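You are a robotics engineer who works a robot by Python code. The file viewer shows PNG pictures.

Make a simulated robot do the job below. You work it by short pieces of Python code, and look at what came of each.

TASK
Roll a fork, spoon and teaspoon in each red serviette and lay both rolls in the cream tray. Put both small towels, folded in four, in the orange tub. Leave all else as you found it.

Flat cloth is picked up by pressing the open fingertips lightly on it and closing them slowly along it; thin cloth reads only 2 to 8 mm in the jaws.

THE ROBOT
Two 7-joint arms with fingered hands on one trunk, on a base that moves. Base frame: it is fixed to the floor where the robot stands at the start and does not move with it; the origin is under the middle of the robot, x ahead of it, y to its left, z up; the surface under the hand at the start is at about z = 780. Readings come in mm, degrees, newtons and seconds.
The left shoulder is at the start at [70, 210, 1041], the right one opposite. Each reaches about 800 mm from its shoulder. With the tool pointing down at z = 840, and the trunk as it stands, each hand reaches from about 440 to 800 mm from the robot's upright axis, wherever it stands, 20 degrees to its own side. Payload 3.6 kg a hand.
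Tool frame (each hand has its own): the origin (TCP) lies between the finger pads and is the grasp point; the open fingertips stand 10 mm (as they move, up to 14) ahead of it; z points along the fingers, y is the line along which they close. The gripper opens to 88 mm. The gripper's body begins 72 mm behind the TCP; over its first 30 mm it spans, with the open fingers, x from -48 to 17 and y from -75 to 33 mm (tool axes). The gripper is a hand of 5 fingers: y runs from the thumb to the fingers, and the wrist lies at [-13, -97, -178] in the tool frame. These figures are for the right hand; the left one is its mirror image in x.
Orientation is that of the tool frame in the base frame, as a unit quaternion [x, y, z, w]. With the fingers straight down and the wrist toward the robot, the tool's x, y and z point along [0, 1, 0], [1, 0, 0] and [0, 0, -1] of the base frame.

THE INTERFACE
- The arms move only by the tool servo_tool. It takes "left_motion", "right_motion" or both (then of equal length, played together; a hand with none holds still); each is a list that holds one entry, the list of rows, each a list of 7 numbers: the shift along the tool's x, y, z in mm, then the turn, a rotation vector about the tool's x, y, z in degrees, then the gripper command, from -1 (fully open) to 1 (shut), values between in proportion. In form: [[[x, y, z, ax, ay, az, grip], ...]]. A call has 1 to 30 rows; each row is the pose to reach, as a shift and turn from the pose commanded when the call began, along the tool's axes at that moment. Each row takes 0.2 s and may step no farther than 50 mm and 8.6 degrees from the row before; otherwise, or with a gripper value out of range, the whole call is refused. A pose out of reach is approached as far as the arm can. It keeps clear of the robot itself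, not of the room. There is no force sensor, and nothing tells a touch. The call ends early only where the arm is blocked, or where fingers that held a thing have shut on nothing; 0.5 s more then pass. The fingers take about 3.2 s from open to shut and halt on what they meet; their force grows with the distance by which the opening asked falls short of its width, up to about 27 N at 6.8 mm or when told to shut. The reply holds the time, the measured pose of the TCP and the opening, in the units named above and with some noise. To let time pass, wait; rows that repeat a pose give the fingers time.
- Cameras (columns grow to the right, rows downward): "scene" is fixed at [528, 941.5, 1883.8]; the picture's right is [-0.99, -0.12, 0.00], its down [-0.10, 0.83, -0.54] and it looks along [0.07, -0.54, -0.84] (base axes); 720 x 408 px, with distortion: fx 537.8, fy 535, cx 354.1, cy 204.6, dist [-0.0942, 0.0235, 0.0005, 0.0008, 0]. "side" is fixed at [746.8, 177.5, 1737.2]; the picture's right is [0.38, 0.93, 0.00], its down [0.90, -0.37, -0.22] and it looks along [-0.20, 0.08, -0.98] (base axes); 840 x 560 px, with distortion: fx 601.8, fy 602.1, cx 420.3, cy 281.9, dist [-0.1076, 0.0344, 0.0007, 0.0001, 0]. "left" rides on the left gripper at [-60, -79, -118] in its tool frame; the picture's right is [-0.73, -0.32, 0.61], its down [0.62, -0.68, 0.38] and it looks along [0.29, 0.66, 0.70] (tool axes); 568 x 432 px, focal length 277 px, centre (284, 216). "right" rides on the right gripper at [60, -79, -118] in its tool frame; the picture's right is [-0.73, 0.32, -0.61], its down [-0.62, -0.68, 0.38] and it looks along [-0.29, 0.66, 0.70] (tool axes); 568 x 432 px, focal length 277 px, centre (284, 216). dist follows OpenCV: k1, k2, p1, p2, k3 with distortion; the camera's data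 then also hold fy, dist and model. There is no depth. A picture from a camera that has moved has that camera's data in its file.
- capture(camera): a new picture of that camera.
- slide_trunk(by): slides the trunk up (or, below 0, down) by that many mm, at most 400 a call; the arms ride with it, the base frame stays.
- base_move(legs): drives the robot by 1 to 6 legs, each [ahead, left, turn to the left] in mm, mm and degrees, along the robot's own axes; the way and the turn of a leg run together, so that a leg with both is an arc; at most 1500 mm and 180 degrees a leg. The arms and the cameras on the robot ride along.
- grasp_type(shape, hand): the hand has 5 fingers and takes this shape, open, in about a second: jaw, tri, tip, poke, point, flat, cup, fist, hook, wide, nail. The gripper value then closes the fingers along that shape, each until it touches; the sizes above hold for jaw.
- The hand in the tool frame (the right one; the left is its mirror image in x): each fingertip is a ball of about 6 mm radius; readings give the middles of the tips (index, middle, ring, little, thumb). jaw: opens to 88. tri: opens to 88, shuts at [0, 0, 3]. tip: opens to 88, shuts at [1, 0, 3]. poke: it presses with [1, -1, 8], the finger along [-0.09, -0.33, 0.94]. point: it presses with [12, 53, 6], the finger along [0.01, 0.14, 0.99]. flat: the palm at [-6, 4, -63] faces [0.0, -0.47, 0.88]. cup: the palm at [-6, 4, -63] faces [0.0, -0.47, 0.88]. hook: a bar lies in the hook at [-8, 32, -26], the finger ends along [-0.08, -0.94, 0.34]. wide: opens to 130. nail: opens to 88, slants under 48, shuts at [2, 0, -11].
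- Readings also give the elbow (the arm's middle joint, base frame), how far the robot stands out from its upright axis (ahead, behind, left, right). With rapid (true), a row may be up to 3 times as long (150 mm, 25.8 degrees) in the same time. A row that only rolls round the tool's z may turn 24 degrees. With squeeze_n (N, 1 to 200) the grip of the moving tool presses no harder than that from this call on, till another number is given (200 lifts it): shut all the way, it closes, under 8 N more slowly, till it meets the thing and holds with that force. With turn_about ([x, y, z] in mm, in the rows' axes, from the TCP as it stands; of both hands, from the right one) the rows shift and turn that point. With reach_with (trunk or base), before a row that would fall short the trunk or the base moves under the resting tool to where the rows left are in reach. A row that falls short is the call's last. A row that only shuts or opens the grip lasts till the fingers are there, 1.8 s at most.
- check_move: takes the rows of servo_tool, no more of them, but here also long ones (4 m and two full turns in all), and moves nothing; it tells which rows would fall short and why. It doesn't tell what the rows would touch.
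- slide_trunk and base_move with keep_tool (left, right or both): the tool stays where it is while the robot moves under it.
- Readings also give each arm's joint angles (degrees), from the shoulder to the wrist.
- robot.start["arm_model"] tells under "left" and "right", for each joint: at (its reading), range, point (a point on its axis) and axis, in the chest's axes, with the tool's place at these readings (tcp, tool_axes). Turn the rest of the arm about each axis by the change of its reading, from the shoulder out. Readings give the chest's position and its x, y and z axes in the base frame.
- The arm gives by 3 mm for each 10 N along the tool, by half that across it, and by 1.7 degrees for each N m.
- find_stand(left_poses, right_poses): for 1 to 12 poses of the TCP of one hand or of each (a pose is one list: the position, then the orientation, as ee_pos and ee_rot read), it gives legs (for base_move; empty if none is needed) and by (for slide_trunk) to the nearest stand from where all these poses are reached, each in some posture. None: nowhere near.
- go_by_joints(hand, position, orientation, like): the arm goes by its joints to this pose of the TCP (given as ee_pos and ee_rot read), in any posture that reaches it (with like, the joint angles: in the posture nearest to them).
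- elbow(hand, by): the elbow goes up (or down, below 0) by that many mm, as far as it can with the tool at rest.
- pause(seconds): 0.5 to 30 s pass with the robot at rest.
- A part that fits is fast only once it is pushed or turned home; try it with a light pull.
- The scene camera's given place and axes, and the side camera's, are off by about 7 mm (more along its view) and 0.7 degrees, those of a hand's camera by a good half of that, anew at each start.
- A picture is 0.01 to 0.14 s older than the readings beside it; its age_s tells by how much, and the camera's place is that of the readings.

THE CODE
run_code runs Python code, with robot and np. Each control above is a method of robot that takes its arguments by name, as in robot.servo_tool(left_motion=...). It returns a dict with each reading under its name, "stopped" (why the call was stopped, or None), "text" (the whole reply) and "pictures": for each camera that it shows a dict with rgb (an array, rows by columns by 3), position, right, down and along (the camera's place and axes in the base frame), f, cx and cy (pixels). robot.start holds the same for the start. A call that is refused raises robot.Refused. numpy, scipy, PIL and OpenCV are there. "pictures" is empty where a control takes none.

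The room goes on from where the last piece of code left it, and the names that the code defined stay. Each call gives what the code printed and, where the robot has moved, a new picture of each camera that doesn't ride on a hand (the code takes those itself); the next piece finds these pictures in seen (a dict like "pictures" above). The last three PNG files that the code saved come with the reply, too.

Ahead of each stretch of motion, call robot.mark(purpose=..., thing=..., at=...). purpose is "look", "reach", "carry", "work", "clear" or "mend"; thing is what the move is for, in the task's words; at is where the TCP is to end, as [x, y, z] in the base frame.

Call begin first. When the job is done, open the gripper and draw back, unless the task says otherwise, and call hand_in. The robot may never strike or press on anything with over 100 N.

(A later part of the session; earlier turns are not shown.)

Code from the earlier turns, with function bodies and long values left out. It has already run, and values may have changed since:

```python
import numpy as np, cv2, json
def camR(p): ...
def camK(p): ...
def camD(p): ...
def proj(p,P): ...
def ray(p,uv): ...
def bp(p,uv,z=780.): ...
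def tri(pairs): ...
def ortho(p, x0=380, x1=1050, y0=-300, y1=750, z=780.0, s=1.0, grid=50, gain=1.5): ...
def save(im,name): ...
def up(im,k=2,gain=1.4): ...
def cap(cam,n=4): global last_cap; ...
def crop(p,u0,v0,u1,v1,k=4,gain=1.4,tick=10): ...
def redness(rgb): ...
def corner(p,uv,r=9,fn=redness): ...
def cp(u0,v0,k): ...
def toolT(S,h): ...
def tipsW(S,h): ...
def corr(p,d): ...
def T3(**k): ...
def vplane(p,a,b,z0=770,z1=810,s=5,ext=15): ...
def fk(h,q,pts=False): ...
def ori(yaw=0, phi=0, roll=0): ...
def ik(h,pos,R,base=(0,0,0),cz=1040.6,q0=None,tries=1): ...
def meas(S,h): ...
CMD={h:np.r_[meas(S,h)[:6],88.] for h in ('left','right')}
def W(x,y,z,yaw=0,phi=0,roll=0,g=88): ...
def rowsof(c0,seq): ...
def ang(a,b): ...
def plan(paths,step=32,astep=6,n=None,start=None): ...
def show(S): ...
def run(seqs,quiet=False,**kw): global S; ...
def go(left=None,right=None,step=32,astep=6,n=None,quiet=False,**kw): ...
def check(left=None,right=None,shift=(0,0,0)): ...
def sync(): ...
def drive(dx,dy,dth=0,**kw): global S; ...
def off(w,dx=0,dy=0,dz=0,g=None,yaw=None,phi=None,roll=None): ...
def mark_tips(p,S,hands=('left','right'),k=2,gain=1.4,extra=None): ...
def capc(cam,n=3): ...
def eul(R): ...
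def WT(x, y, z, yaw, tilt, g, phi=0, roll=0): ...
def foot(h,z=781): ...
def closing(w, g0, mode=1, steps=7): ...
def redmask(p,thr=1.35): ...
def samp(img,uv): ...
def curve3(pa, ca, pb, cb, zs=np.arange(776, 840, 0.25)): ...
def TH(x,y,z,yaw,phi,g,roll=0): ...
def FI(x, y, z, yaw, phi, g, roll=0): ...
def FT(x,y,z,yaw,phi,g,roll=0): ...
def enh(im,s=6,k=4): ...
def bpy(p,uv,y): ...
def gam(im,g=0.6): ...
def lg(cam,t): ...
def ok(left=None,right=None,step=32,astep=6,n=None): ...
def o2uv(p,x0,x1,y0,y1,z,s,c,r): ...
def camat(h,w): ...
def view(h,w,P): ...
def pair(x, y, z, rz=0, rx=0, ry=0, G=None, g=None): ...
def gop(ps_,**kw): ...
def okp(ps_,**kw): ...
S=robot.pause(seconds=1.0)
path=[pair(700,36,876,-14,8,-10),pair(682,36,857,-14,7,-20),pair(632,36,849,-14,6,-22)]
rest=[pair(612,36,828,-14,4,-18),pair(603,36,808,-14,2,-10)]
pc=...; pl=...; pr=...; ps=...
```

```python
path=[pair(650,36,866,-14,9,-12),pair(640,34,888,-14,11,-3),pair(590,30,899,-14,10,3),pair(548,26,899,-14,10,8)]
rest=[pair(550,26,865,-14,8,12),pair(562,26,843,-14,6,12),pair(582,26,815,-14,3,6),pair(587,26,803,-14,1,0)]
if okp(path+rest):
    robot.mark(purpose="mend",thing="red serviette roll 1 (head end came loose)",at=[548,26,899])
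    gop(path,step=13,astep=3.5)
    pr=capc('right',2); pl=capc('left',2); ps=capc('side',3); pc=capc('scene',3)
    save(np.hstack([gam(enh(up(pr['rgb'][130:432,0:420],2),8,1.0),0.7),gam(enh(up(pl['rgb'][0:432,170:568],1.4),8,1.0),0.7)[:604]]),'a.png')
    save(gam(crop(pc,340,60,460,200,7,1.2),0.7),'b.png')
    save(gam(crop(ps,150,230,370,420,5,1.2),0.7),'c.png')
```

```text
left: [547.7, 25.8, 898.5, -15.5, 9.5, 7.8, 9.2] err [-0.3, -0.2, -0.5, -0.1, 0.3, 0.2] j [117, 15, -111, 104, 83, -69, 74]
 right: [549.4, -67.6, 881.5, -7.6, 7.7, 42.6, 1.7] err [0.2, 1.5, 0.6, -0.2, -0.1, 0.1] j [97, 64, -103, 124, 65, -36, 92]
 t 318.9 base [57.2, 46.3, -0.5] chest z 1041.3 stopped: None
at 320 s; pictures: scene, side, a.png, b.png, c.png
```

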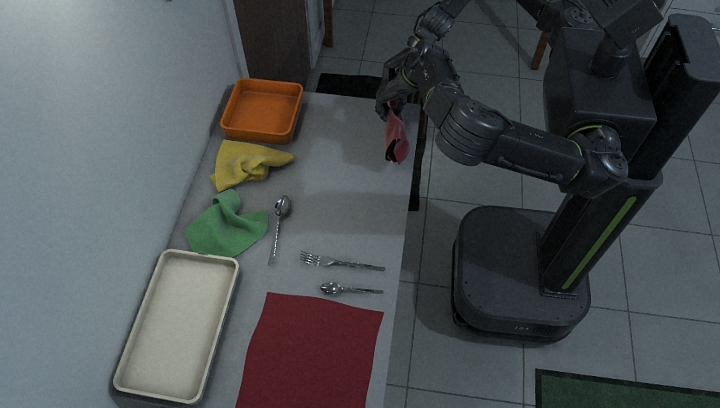

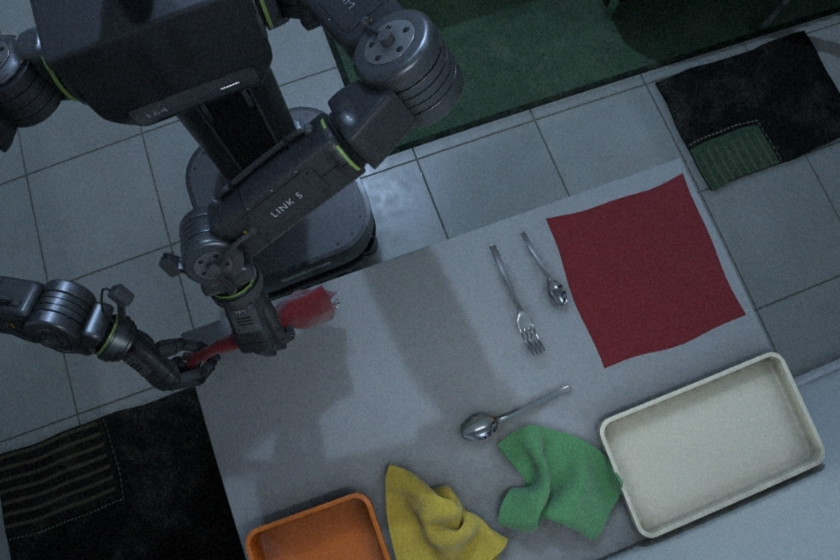

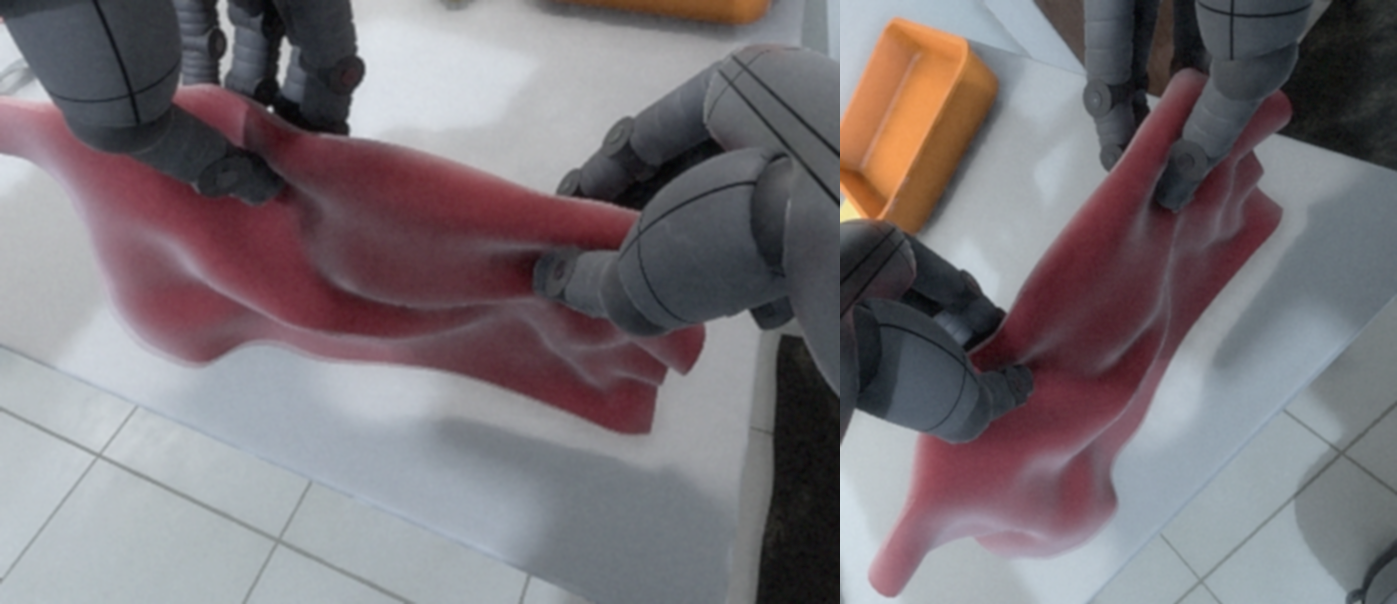

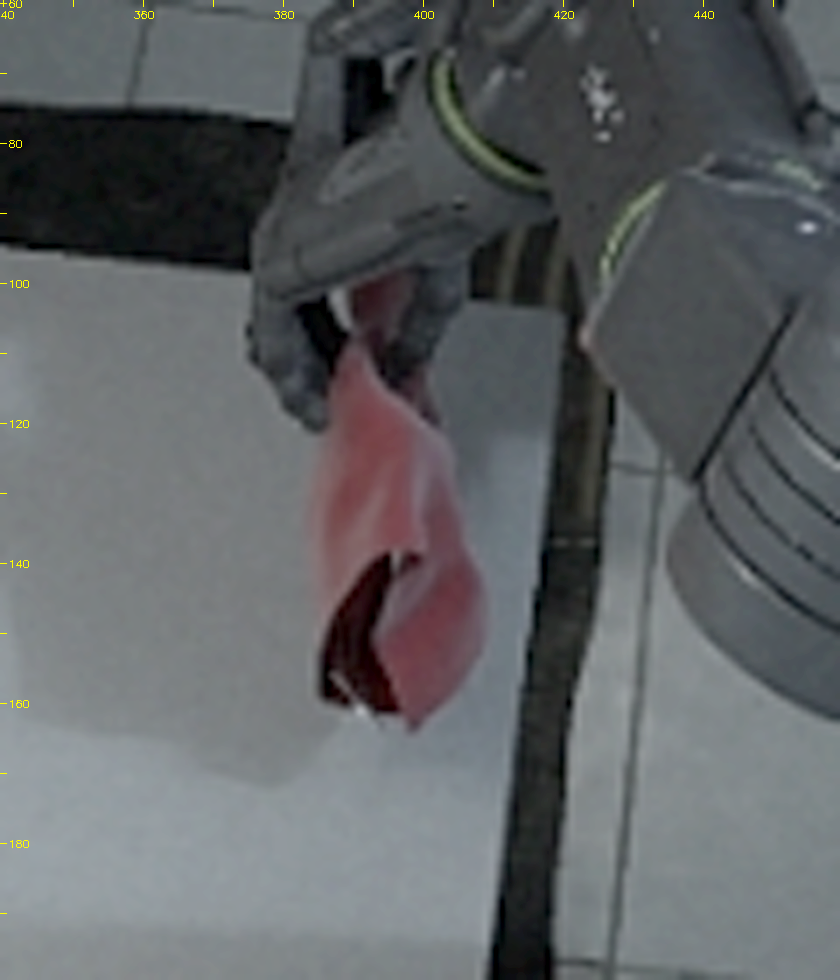

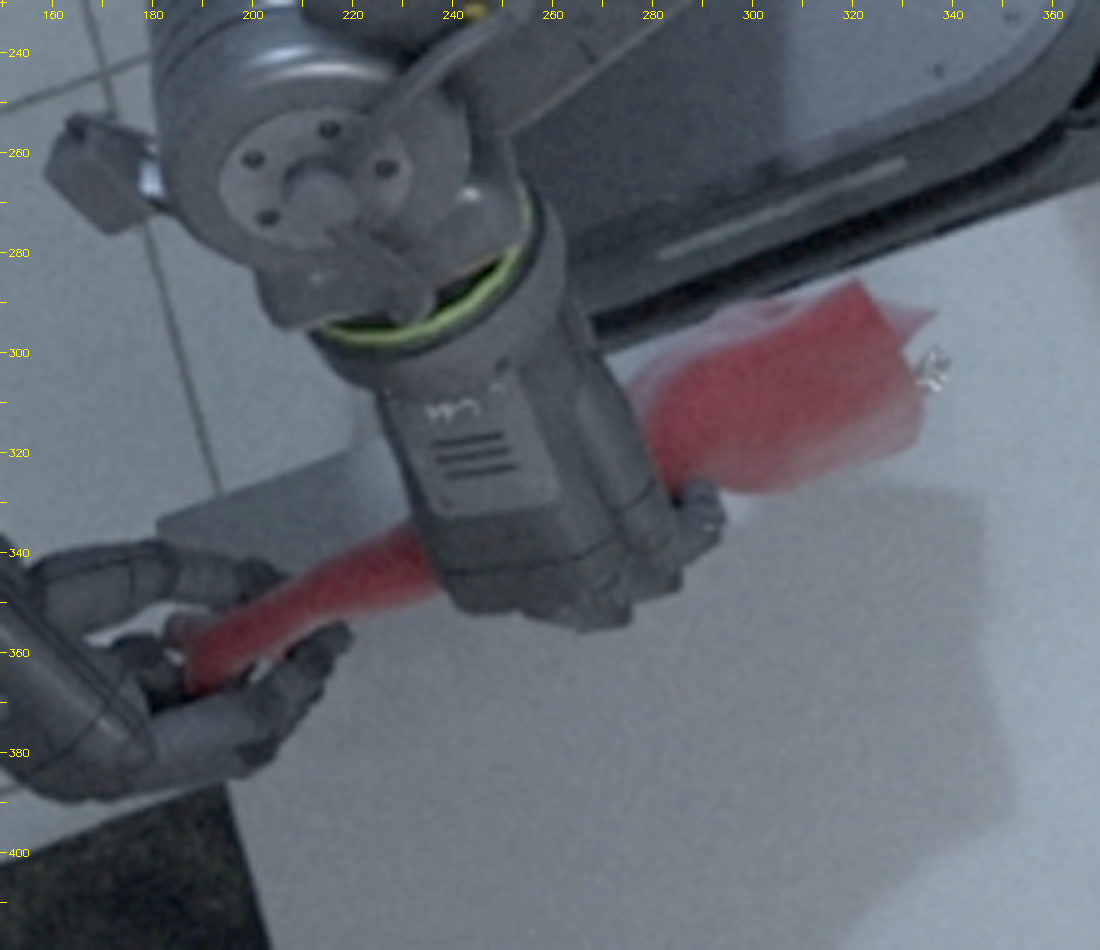

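```python
rest=[pair(546,26,874,-14,8,15),pair(572,26,849,-14,6,15),pair(603,26,822,-14,3,8),pair(612,26,804,-14,1,0)]
if okp(rest):
    robot.mark(purpose="mend",thing="red serviette roll 1 (head end came loose)",at=[612,26,804])
    gop(rest,step=11,astep=3.5)
    pr=capc('right',2); pl=capc('left',2); ps=capc('side',3); pc=capc('scene',3)
    save(np.hstack([gam(enh(up(pr['rgb'][130:432,0:420],2),8,1.0),0.7),gam(enh(up(pl['rgb'][0:432,170:568],1.4),8,1.0),0.7)[:604]]),'a.png')
    save(gam(crop(pc,320,60,440,200,7,1.2),0.7),'b.png')
    save(gam(crop(ps,170,260,390,450,5,1.2),0.7),'c.png')
```

```text
left: [611.1, 26.0, 803.4, -14.1, -0.5, 1.0, 9.2] err [-0.9, 0.0, -0.6, -0.1, 0.2, 0.1] j [104, 16, -118, 99, 59, -55, 85]
 right: [615.9, -69.3, 801.6, -0.3, -2.7, 33.6, 1.5] err [0.2, 1.4, 0.3, -0.3, 0.3, -0.4] j [87, 53, -105, 110, 46, -32, 94]
 t 323.0 base [57.2, 46.3, -0.5] chest z 1040.4 stopped: None
at 323 s; pictures: scene, side, a.png, b.png, c.png
```

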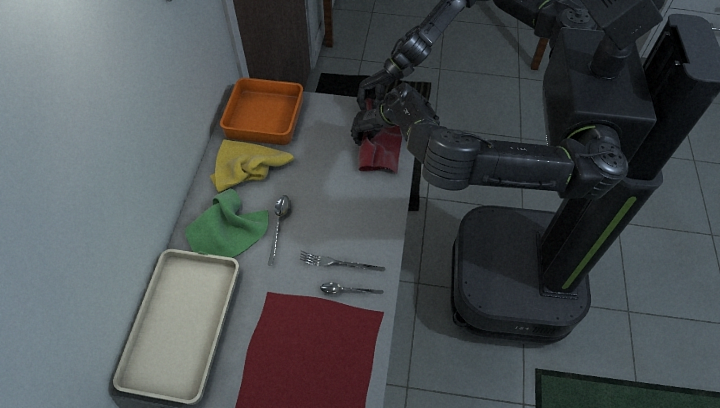

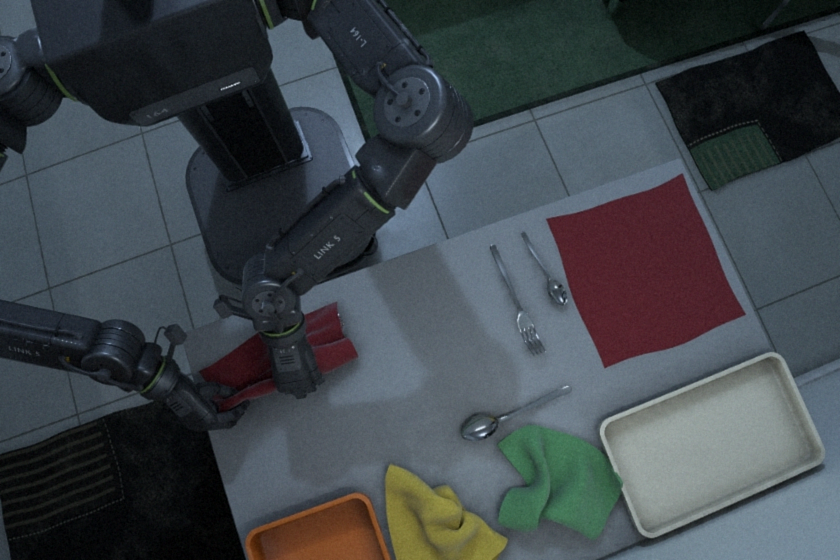

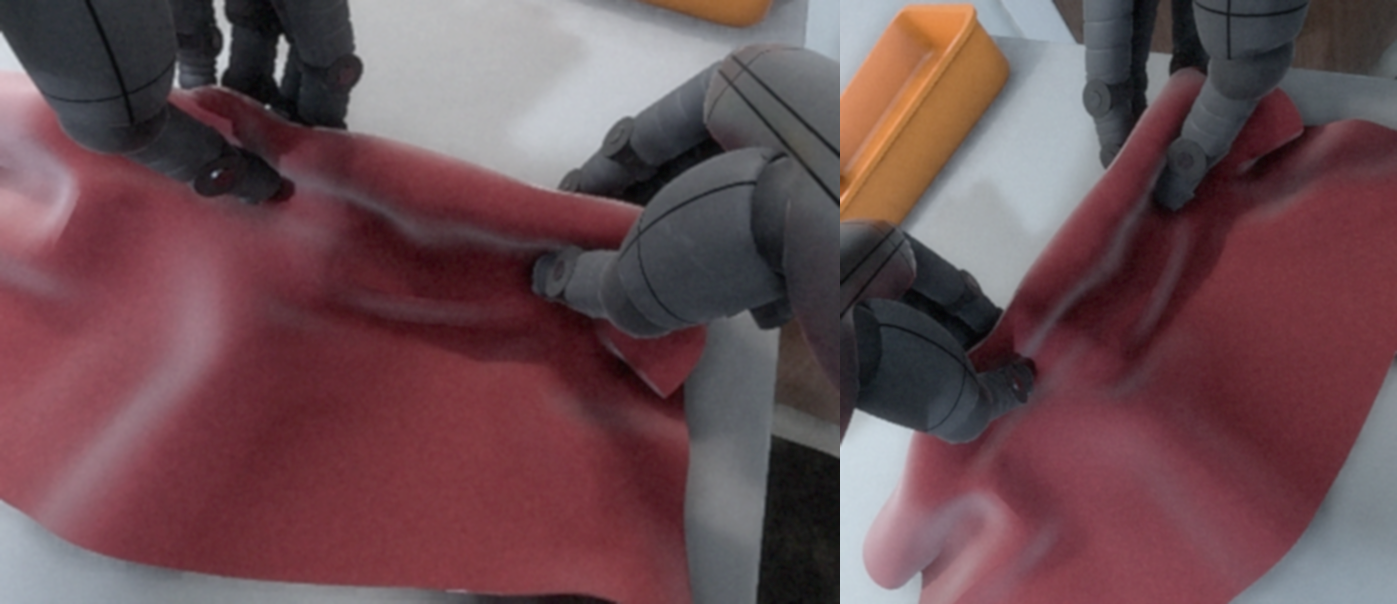

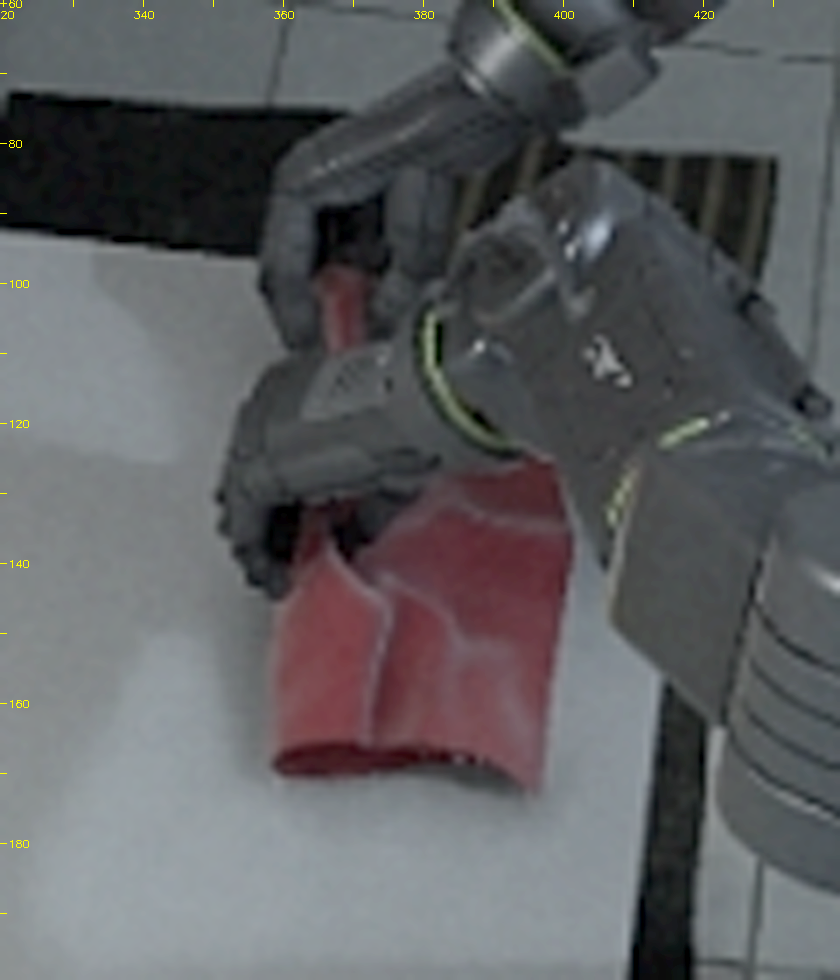

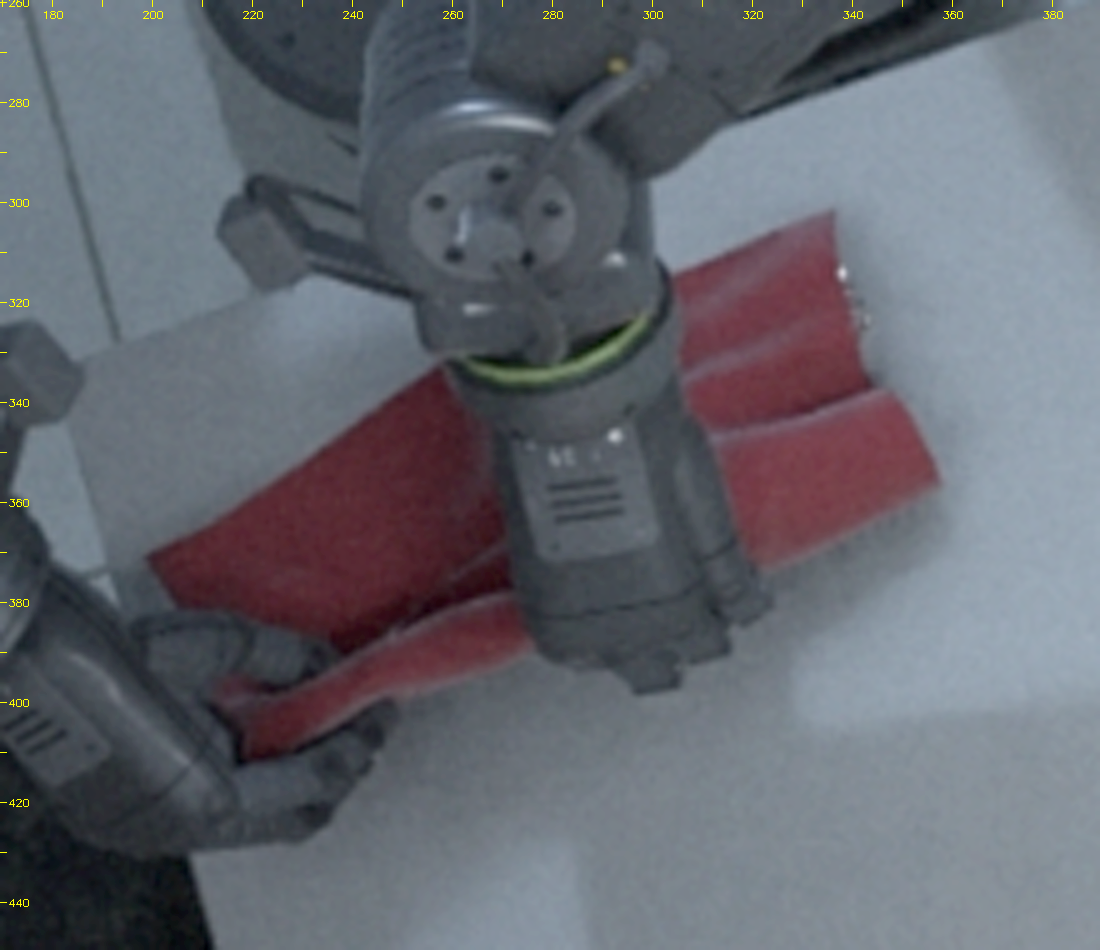

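```python
robot.mark(purpose="mend",thing="red serviette roll 1 (let go, hands to its ends)",at=[575,200,850])
L=CMD['left'].copy(); R_=CMD['right'].copy()
run({'left':np.array([off(L,dz=-1,g=12),off(L,dz=-2,g=22),off(L,dz=-2,g=30),off(L,dz=2,g=36)]),'right':np.array([off(R_,dz=-1,g=12),off(R_,dz=-2,g=22),off(R_,dz=-2,g=30),off(R_,dz=2,g=36)])},quiet=True,squeeze_n=6)
lp=[off(L,dz=45,dy=8,g=38),W(590,130,865,-45,-12,0,34),W(570,195,845,-72,-22,0,30)]
rp=[off(R_,dz=42,dy=-22,g=38,roll=25),W(595,-150,855,45,-14,8,34),W(575,-190,835,78,-22,0,30)]
if ok(left=lp,right=rp):
    go(left=lp,right=rp,step=30,astep=7)
    pr=capc('right',2); pl=capc('left',2); ps=capc('side',3); pc=capc('scene',3)
    save(np.hstack([ortho(ps,470,700,-160,180,785,2.2,50,1.5),ortho(pc,470,700,-160,180,785,2.2,50,1.2)]),'a.png')
    save(gam(up(pl['rgb'],2,1.1),0.7),'b.png'); save(gam(up(pr['rgb'],2,1.1),0.7),'c.png')
```

```text
left: [569.7, 194.9, 844.6, -72.0, -21.9, -0.4, 29.8] err [-0.3, -0.1, -0.4, -0.0, 0.1, -0.4] j [86, 63, -96, 103, 135, -36, -60]
 right: [575.1, -189.3, 835.2, 78.0, -21.8, 0.1, 28.7] err [0.1, 0.7, 0.2, -0.0, 0.2, 0.1] j [79, 65, -88, 89, 143, -55, -78]
 t 329.6 base [57.2, 46.3, -0.5] chest z 1041.3 stopped: None
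at 330 s; pictures: scene, side, a.png, b.png, c.png
```

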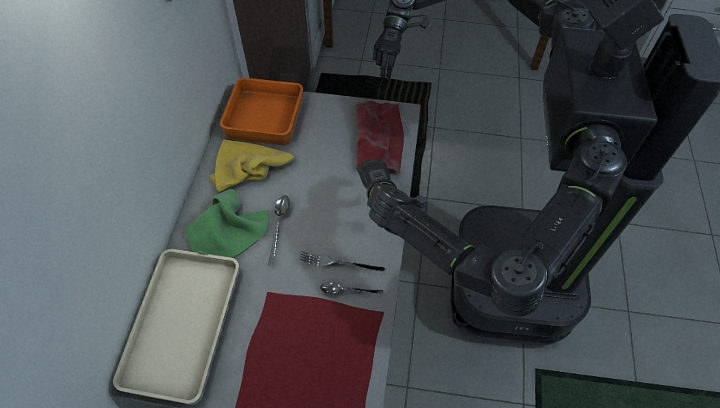

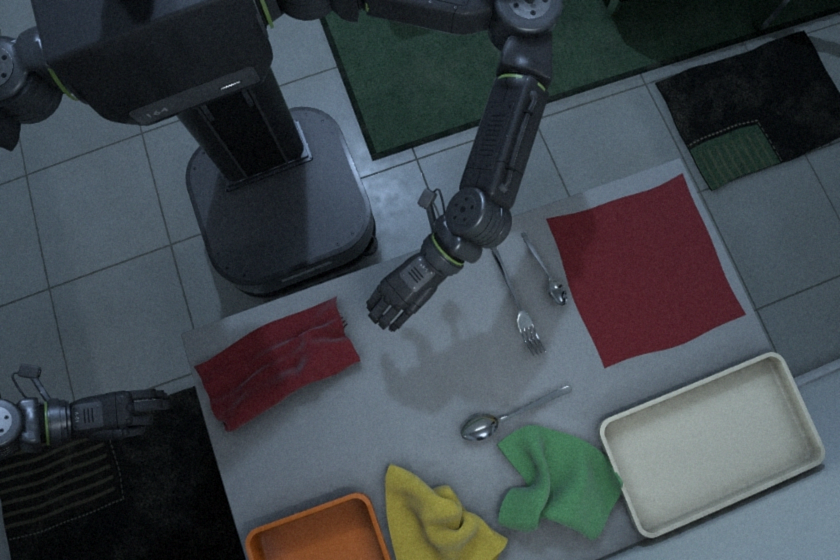

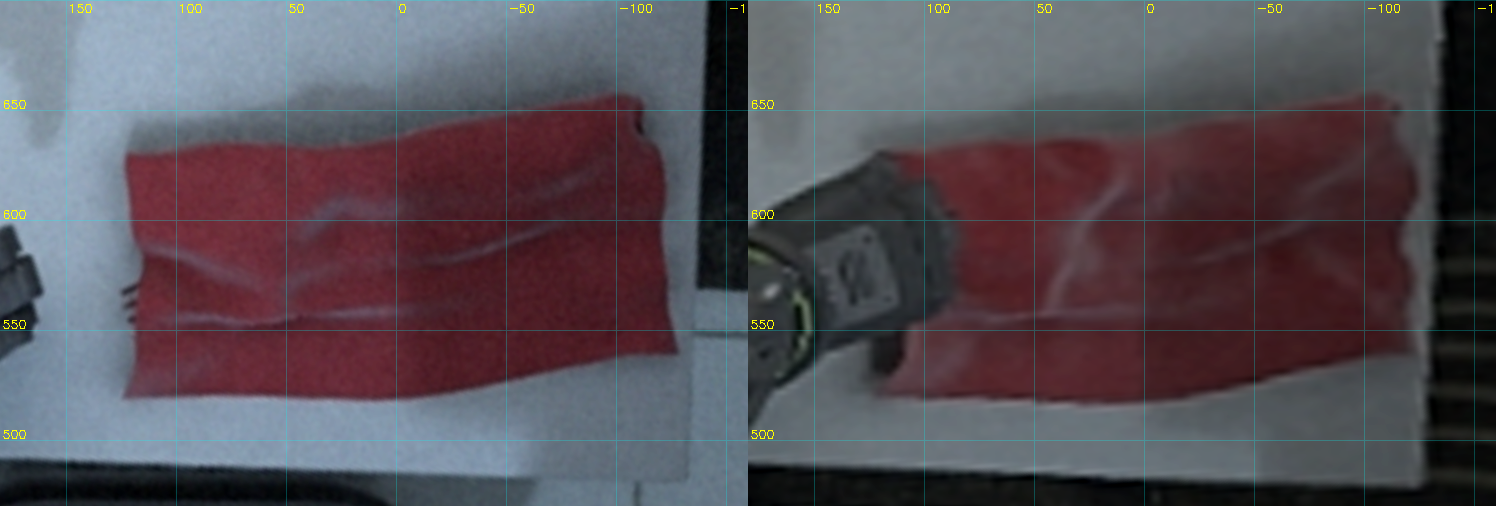

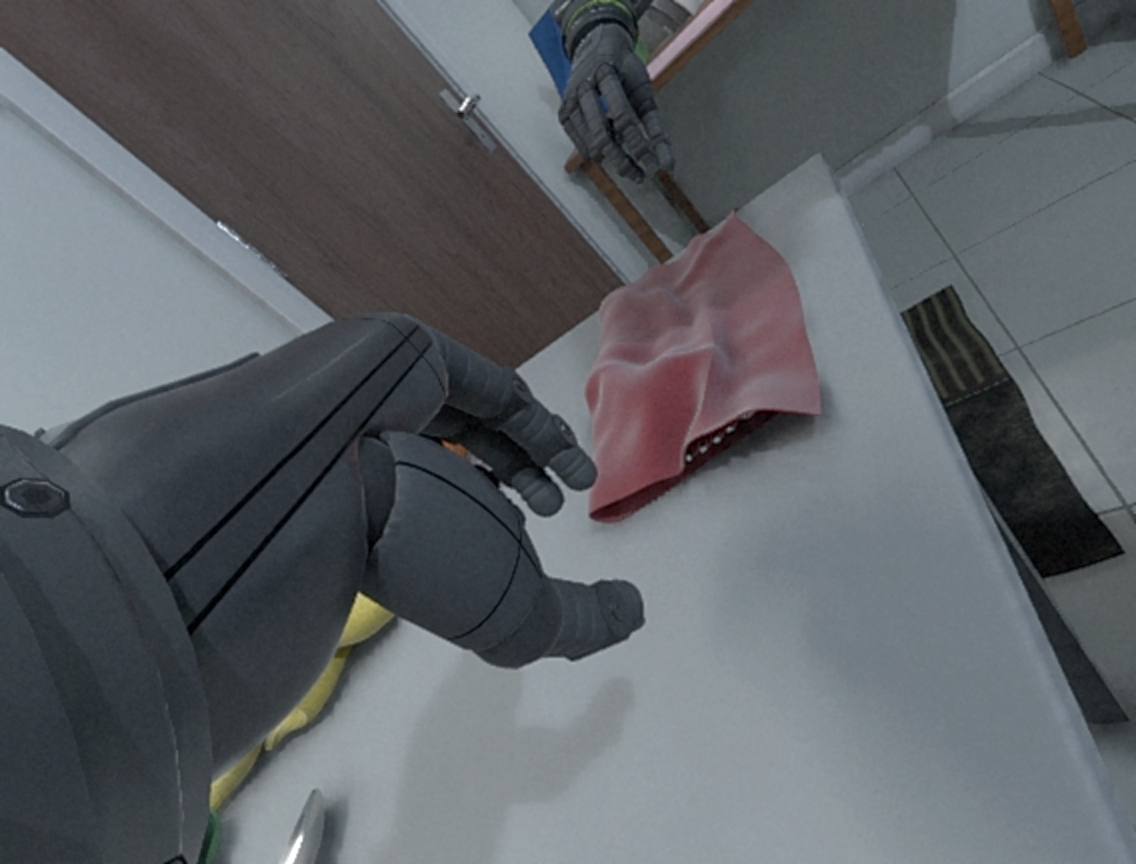

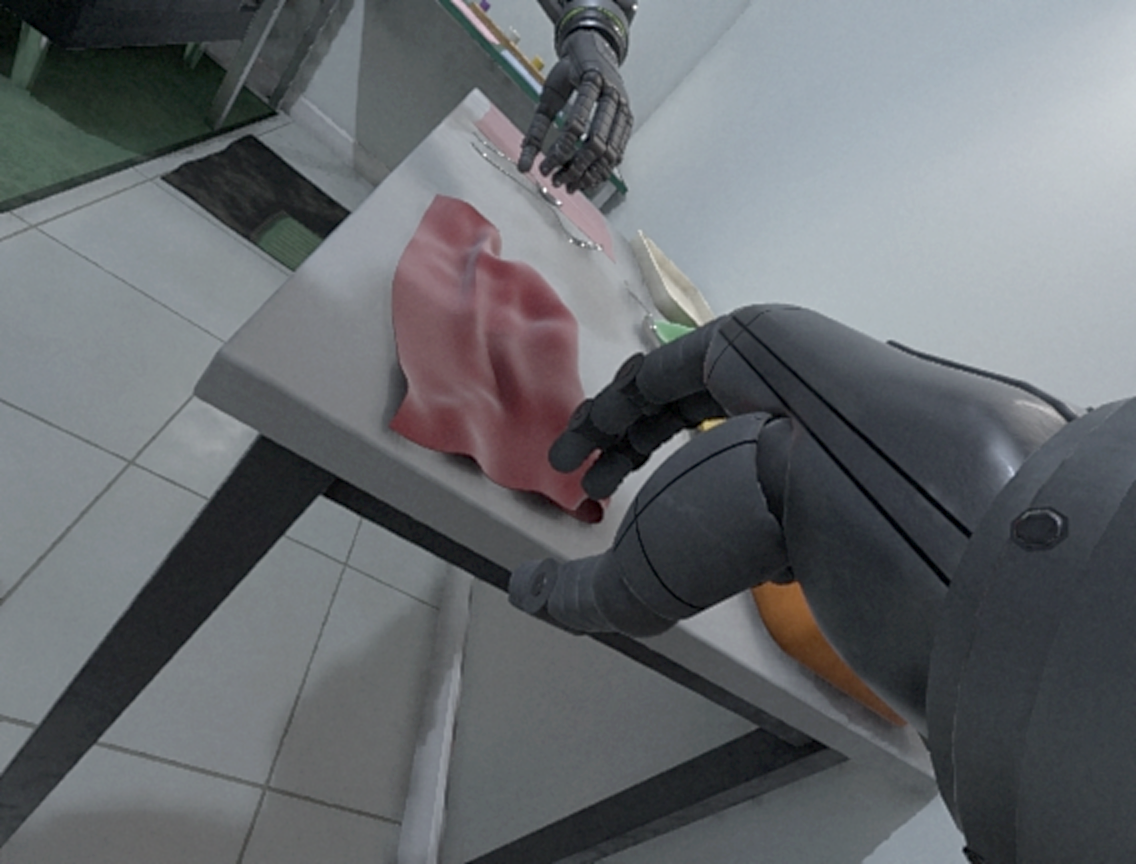

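```python
S=robot.grasp_type(shape='tri',hand='left'); 
g_r=CMD['right'][6]; sync(); CMD['left'][6]=88; CMD['right'][6]=g_r; show(S)
pl=capc('left',4); ps=capc('side',4); pr=capc('right',4)
save(gam(crop(pl,280,170,430,280,7,1.2),0.6),'a.png')
save(gam(crop(ps,315,290,375,370,11,1.2,5),0.7),'b.png')
save(gam(crop(pr,180,190,320,280,7,1.2),0.7),'c.png')
```

```text
left: [569.6, 194.8, 844.5, -72.0, -21.9, -0.4, 81.3] err [0.0, 0.0, 0.0, 0.0, 0.0, 0.0] j [86, 63, -96, 103, 135, -36, -60]
 right: [575.0, -189.4, 835.2, 78.0, -21.8, 0.1, 28.7] err [0.0, 0.0, 0.0, 0.0, 0.0, 0.0] j [79, 65, -88, 89, 143, -55, -78]
 t 330.5 base [57.2, 46.3, -0.5] chest z 1041.3 stopped: None
at 332 s; pictures: scene, side, a.png, b.png, c.png
```

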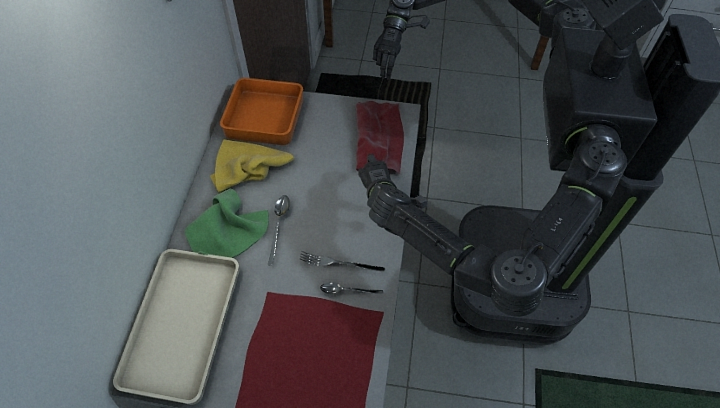

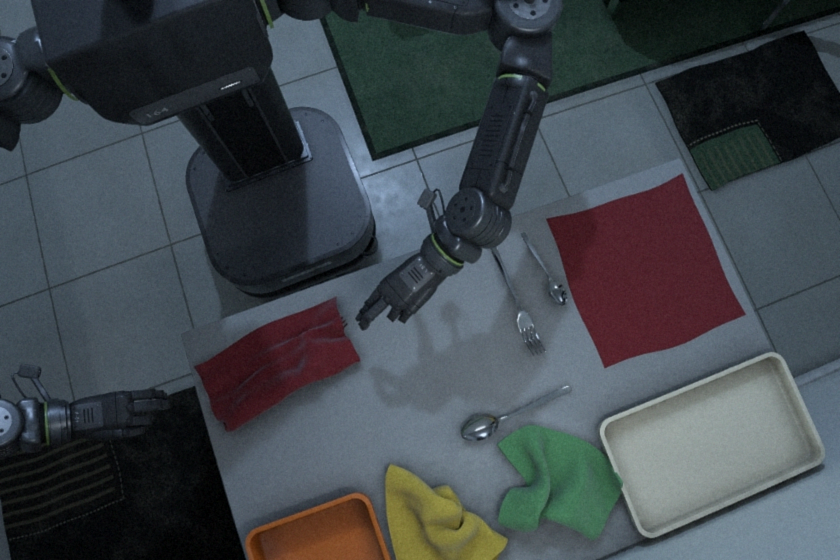

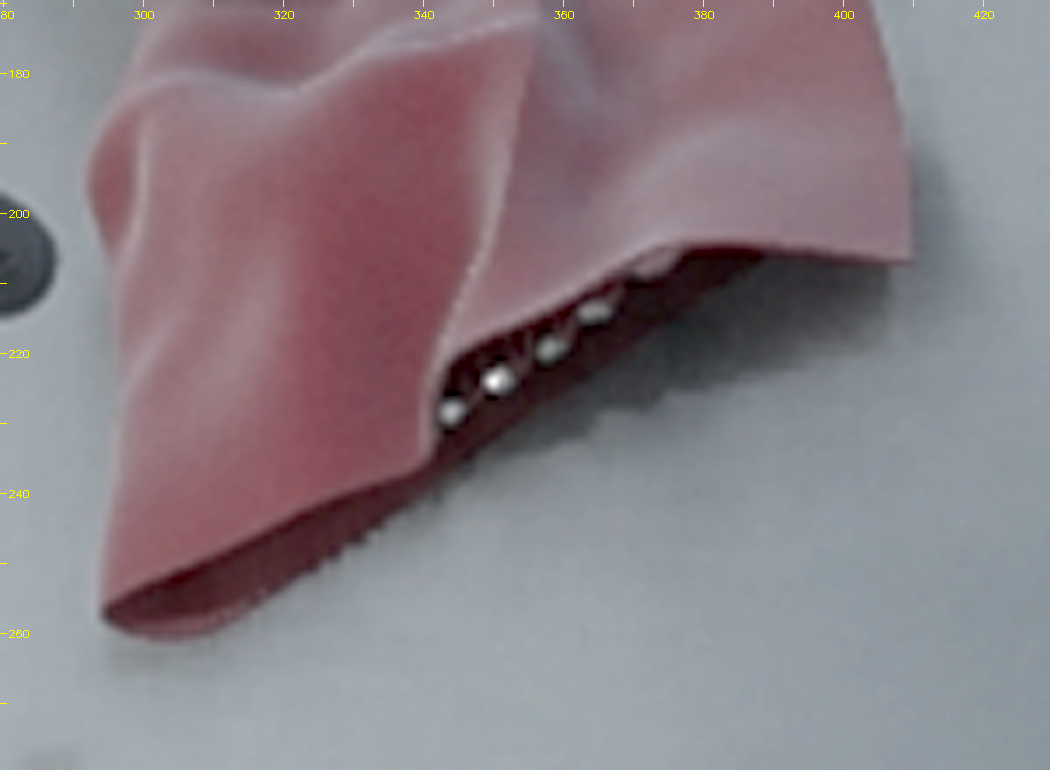

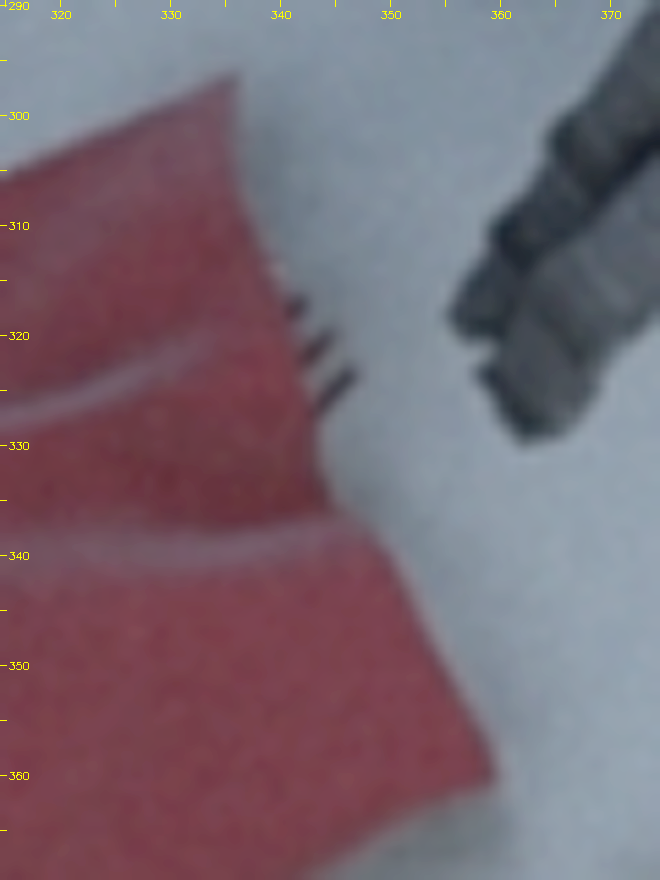

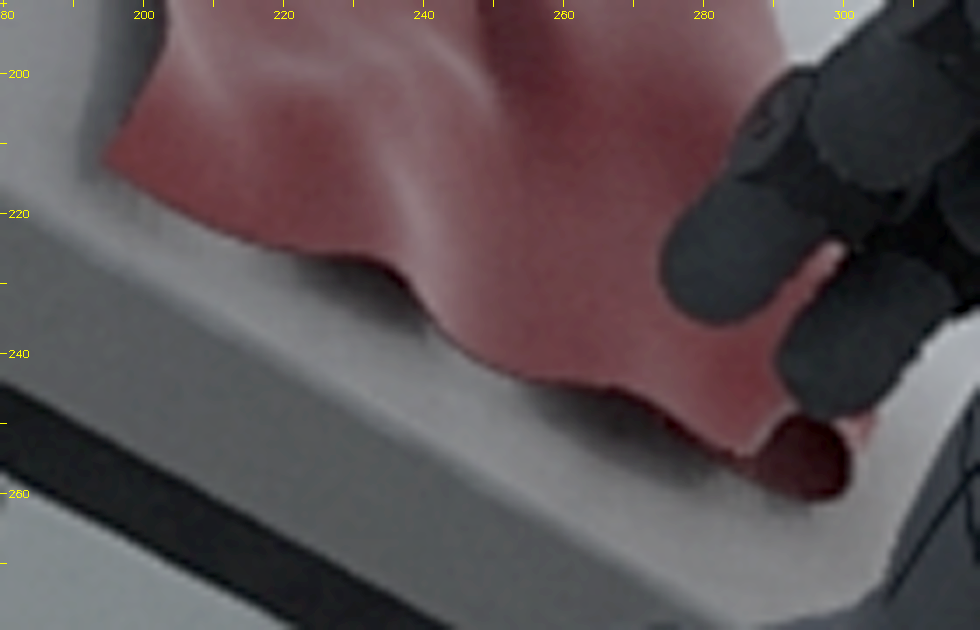

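```python
print('corner',tri([(ps,(336.2,296.0)),(pl,(409.5,206.8))]))
curve3(pl,[(402,206.2),(395,205.5),(388,204.7),(380,204.2),(370,206.5),(360,213),(345,220),(340,235),(320,245),(295,256)],ps,[(336.2,296),(335.8,303),(336.5,308),(339,314),(341,320),(343,327),(343.5,333),(346,336),(350,341),(355,350),(359.5,359)],zs=np.arange(778,815,0.25))
for a,b in [((346.5,323.3),(344,228.3)),((346.5,323.3),(350.5,224)),((344.5,319.7),(350.5,224)),((344.5,319.7),(357.7,219.3)),((342,316.5),(357.7,219.3)),((342,316.5),(364.3,214))]: print(tri([(ps,a),(pl,b)]))
for uv in [(389,206),(370,219),(347,235),(320,253)]: print('base edge',np.round(bp(pl,uv,781.3)[0],1))
print('right corner',tri([(ps,(195,366.5)),(pr,(194,212))]))
```

```text
corner (array([518.45401134, 124.2304275 , 789.52129759]), [np.float64(1.7163527806554355), np.float64(1.7163527806555237)])
(402, 206.2) [520.4 124.9 794.5] 0.5 792.5 796.0
(395, 205.5) [524.  124.6 797.5] 0.1 795.5 799.25
(388, 204.7) [528.  123.  799.8] 0.1 798.0 801.5
(380, 204.2) [532.9 121.2 802. ] 0.1 800.5 803.75
(370, 206.5) [540.4 119.5 803. ] 0.1 801.75 804.5
(360, 213) [549.9 119.5 801.8] 0.1 800.75 803.0
(345, 220) [563.5 119.2 802. ] 0.1 800.5 803.25
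(340, 235) [579.3 114.7 786.8] 0.0 785.5 788.5
(320, 245) [597.8 119.9 790.5] 0.1 789.5 791.75
(295, 256) [623.9 123.1 794. ] 0.1 793.0 795.25
(array([568.2017189 , 124.30694556, 798.03781931]), [np.float64(1.426715331478159), np.float64(1.426715331477988)])
(array([565.36903309, 122.61300623, 796.00198392]), [np.float64(4.287259467758195), np.float64(4.287259467758219)])
(array([561.74368617, 123.48932435, 798.46175187]), [np.float64(1.3747199621054862), np.float64(1.3747199621055066)])
(array([558.61812613, 121.72867222, 796.30235097]), [np.float64(4.472473218738876), np.float64(4.472473218738944)])
(array([555.35533591, 121.62813014, 798.06722738]), [np.float64(1.383909350525152), np.float64(1.383909350525168)])
(array([552.32062375, 119.97820401, 796.78948804]), [np.float64(4.507910373042555), np.float64(4.507910373042611)])
base edge [534.8 101.3 781.3]
base edge [552.7 105.9 781.3]
base edge [575.8 112.1 781.3]
base edge [605.1 119.  781.3]
right corner (array([ 538.3977419 , -125.91423934,  783.23766888]), [np.float64(2.088627217289943), np.float64(2.0886272172899503)])
at 332 s; pictures: none, as the robot has not moved
```

```python
a=TH(519,138,800,-66,-24,22); b=TH(523,127,788.5,-66,-24,22); c=TH(529,113,788.5,-66,-24,22)
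robot.mark(purpose="mend",thing="red serviette roll 1 (take the top flap's corner)",at=c[:3].tolist())
if ok(left=[a,b,c]):
    go(left=[a,b,c],step=[14,7,7],astep=5,squeeze_n=6)
    pl=capc('left',2); pr=capc('right',2)
    save(gam(mark_tips(pl,S,k=2,gain=1.1),0.7),'a.png')
```

```text
left: [535.8, 100.1, 798.2, -66.1, -23.9, 0.5, 20.7] err [0.8, 0.6, 0.4, -0.1, 0.1, 0.5] j [101, 50, -127, 116, 109, 0, -26]
 right: [575.0, -189.5, 835.2, 78.0, -21.8, 0.1, 28.7] err [0.0, -0.1, 0.0, 0.0, 0.0, 0.0] j [79, 65, -88, 89, 143, -55, -78]
 t 335.7 base [57.2, 46.3, -0.5] chest z 1041.6 stopped: None
at 336 s; pictures: scene, side, a.png
```

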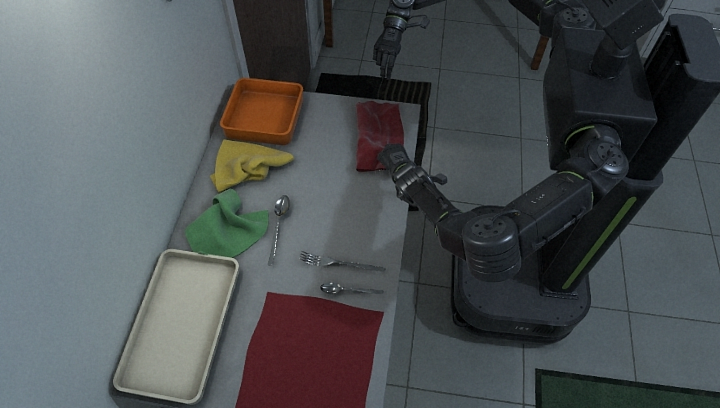

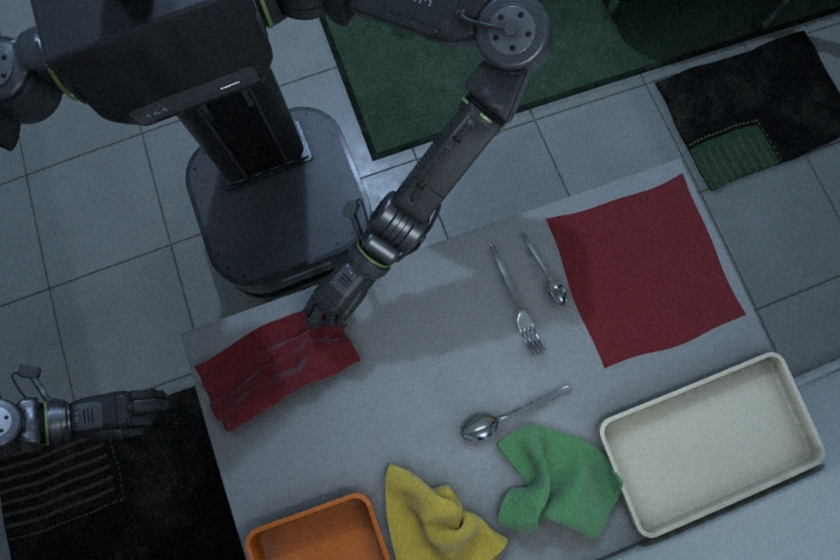

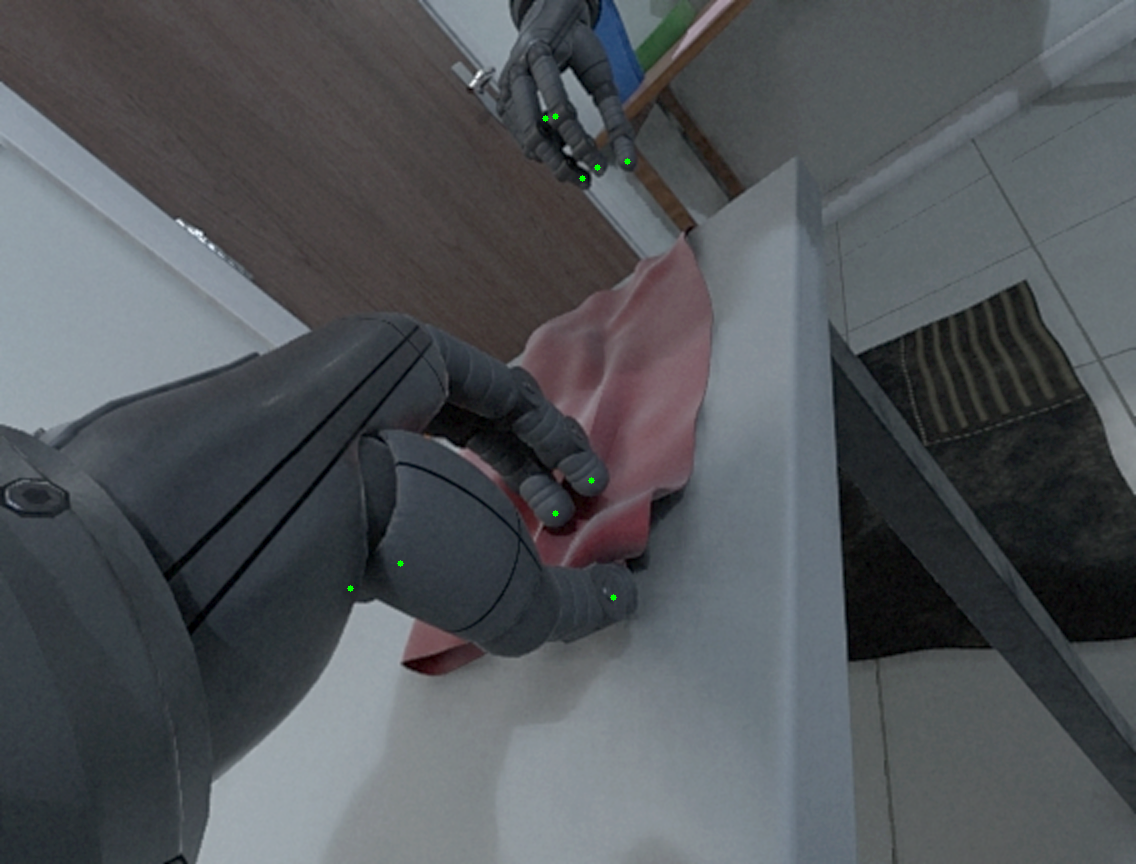

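```python
seq=[TH(529-3*k/6,113-3*k/6,788.5,-66,-24+8*k/6,g) for k,g in enumerate((22,18,14,10,6,3,0))][1:]
seq+= [seq[-1]]*7
run({'left':np.array(seq)},squeeze_n=6)
pl=capc('left',2)
save(gam(crop(pl,230,190,370,320,7,1.1),0.7),'a.png'); print(S['left_fingertips'])
```

```text
left: [528.9, 105.2, 793.1, -66.2, -16.2, 0.1, 7.0] err [0.7, 0.1, 0.5, -0.2, -0.2, 0.1] j [114, 41, -141, 117, 114, 2, -22]
 right: [575.0, -189.8, 835.1, 78.0, -21.8, 0.1, 28.7] err [0.0, -0.4, -0.1, 0.0, 0.0, 0.0] j [79, 65, -88, 89, 143, -55, -78]
 t 338.8 base [57.2, 46.3, -0.5] chest z 1041.6 stopped: None
[[-7.1, 6.9, 2.2], [6.7, 8.5, 2.8], [21.1, -3.0, -54.2], [31.2, -4.6, -59.4], [-0.6, -3.4, 1.1]]
at 339 s; pictures: scene, side, a.png
```

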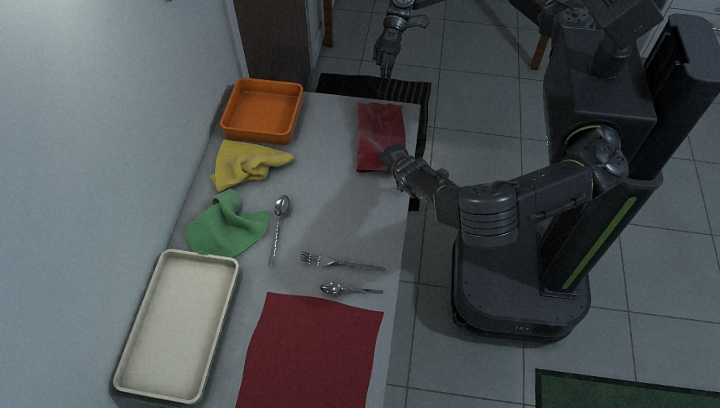

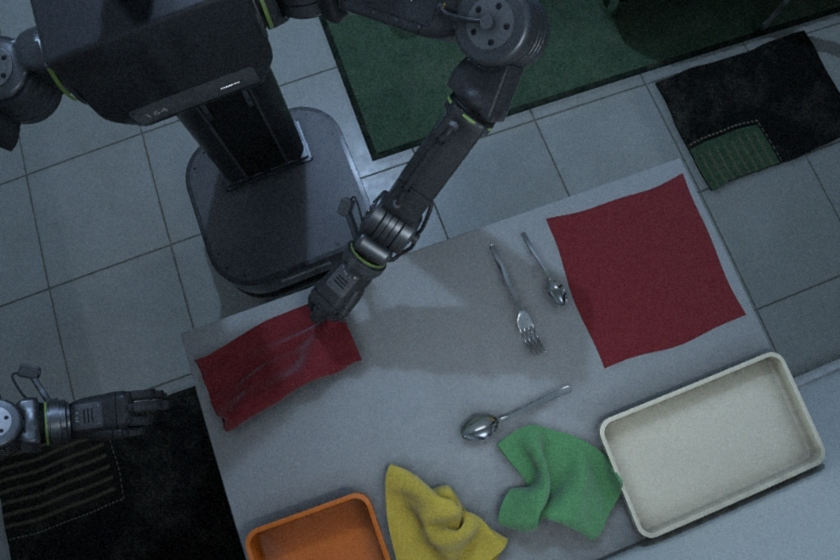

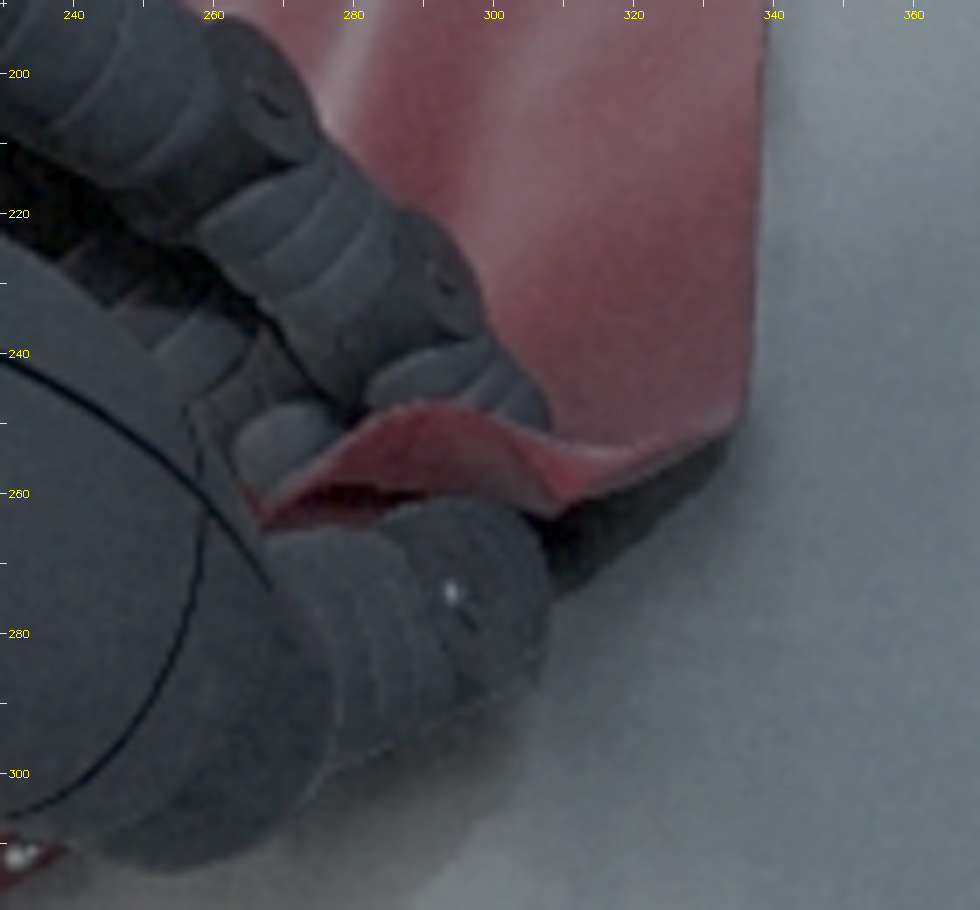

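```python
robot.mark(purpose="mend",thing="red serviette roll 1 (lift the top flap)",at=[555,92,860])
go(left=[W(535,102,822,-66,-16,0,0),W(555,92,862,-66,-14,0,0)],step=14)
pl=capc('left',2); pr=capc('right',2); ps=capc('side',3); pc=capc('scene',3)
save(gam(up(pl['rgb'],2,1.1),0.7),'a.png'); save(gam(up(pr['rgb'],2,1.1),0.7),'b.png')
save(gam(crop(ps,170,260,390,450,5,1.2),0.7),'c.png')
```

```text
left: [554.9, 91.8, 863.0, -66.2, -14.0, 0.3, 7.0] err [-0.1, -0.2, 1.0, -0.2, -0.0, 0.3] j [119, 41, -132, 113, 122, -11, -22]
 right: [575.0, -189.8, 835.3, 78.0, -21.8, 0.1, 28.7] err [0.0, -0.4, 0.1, 0.0, 0.0, 0.0] j [79, 65, -89, 89, 144, -55, -78]
 t 341.3 base [57.2, 46.3, -0.5] chest z 1042.8 stopped: None
at 341 s; pictures: scene, side, a.png, b.png, c.png
```

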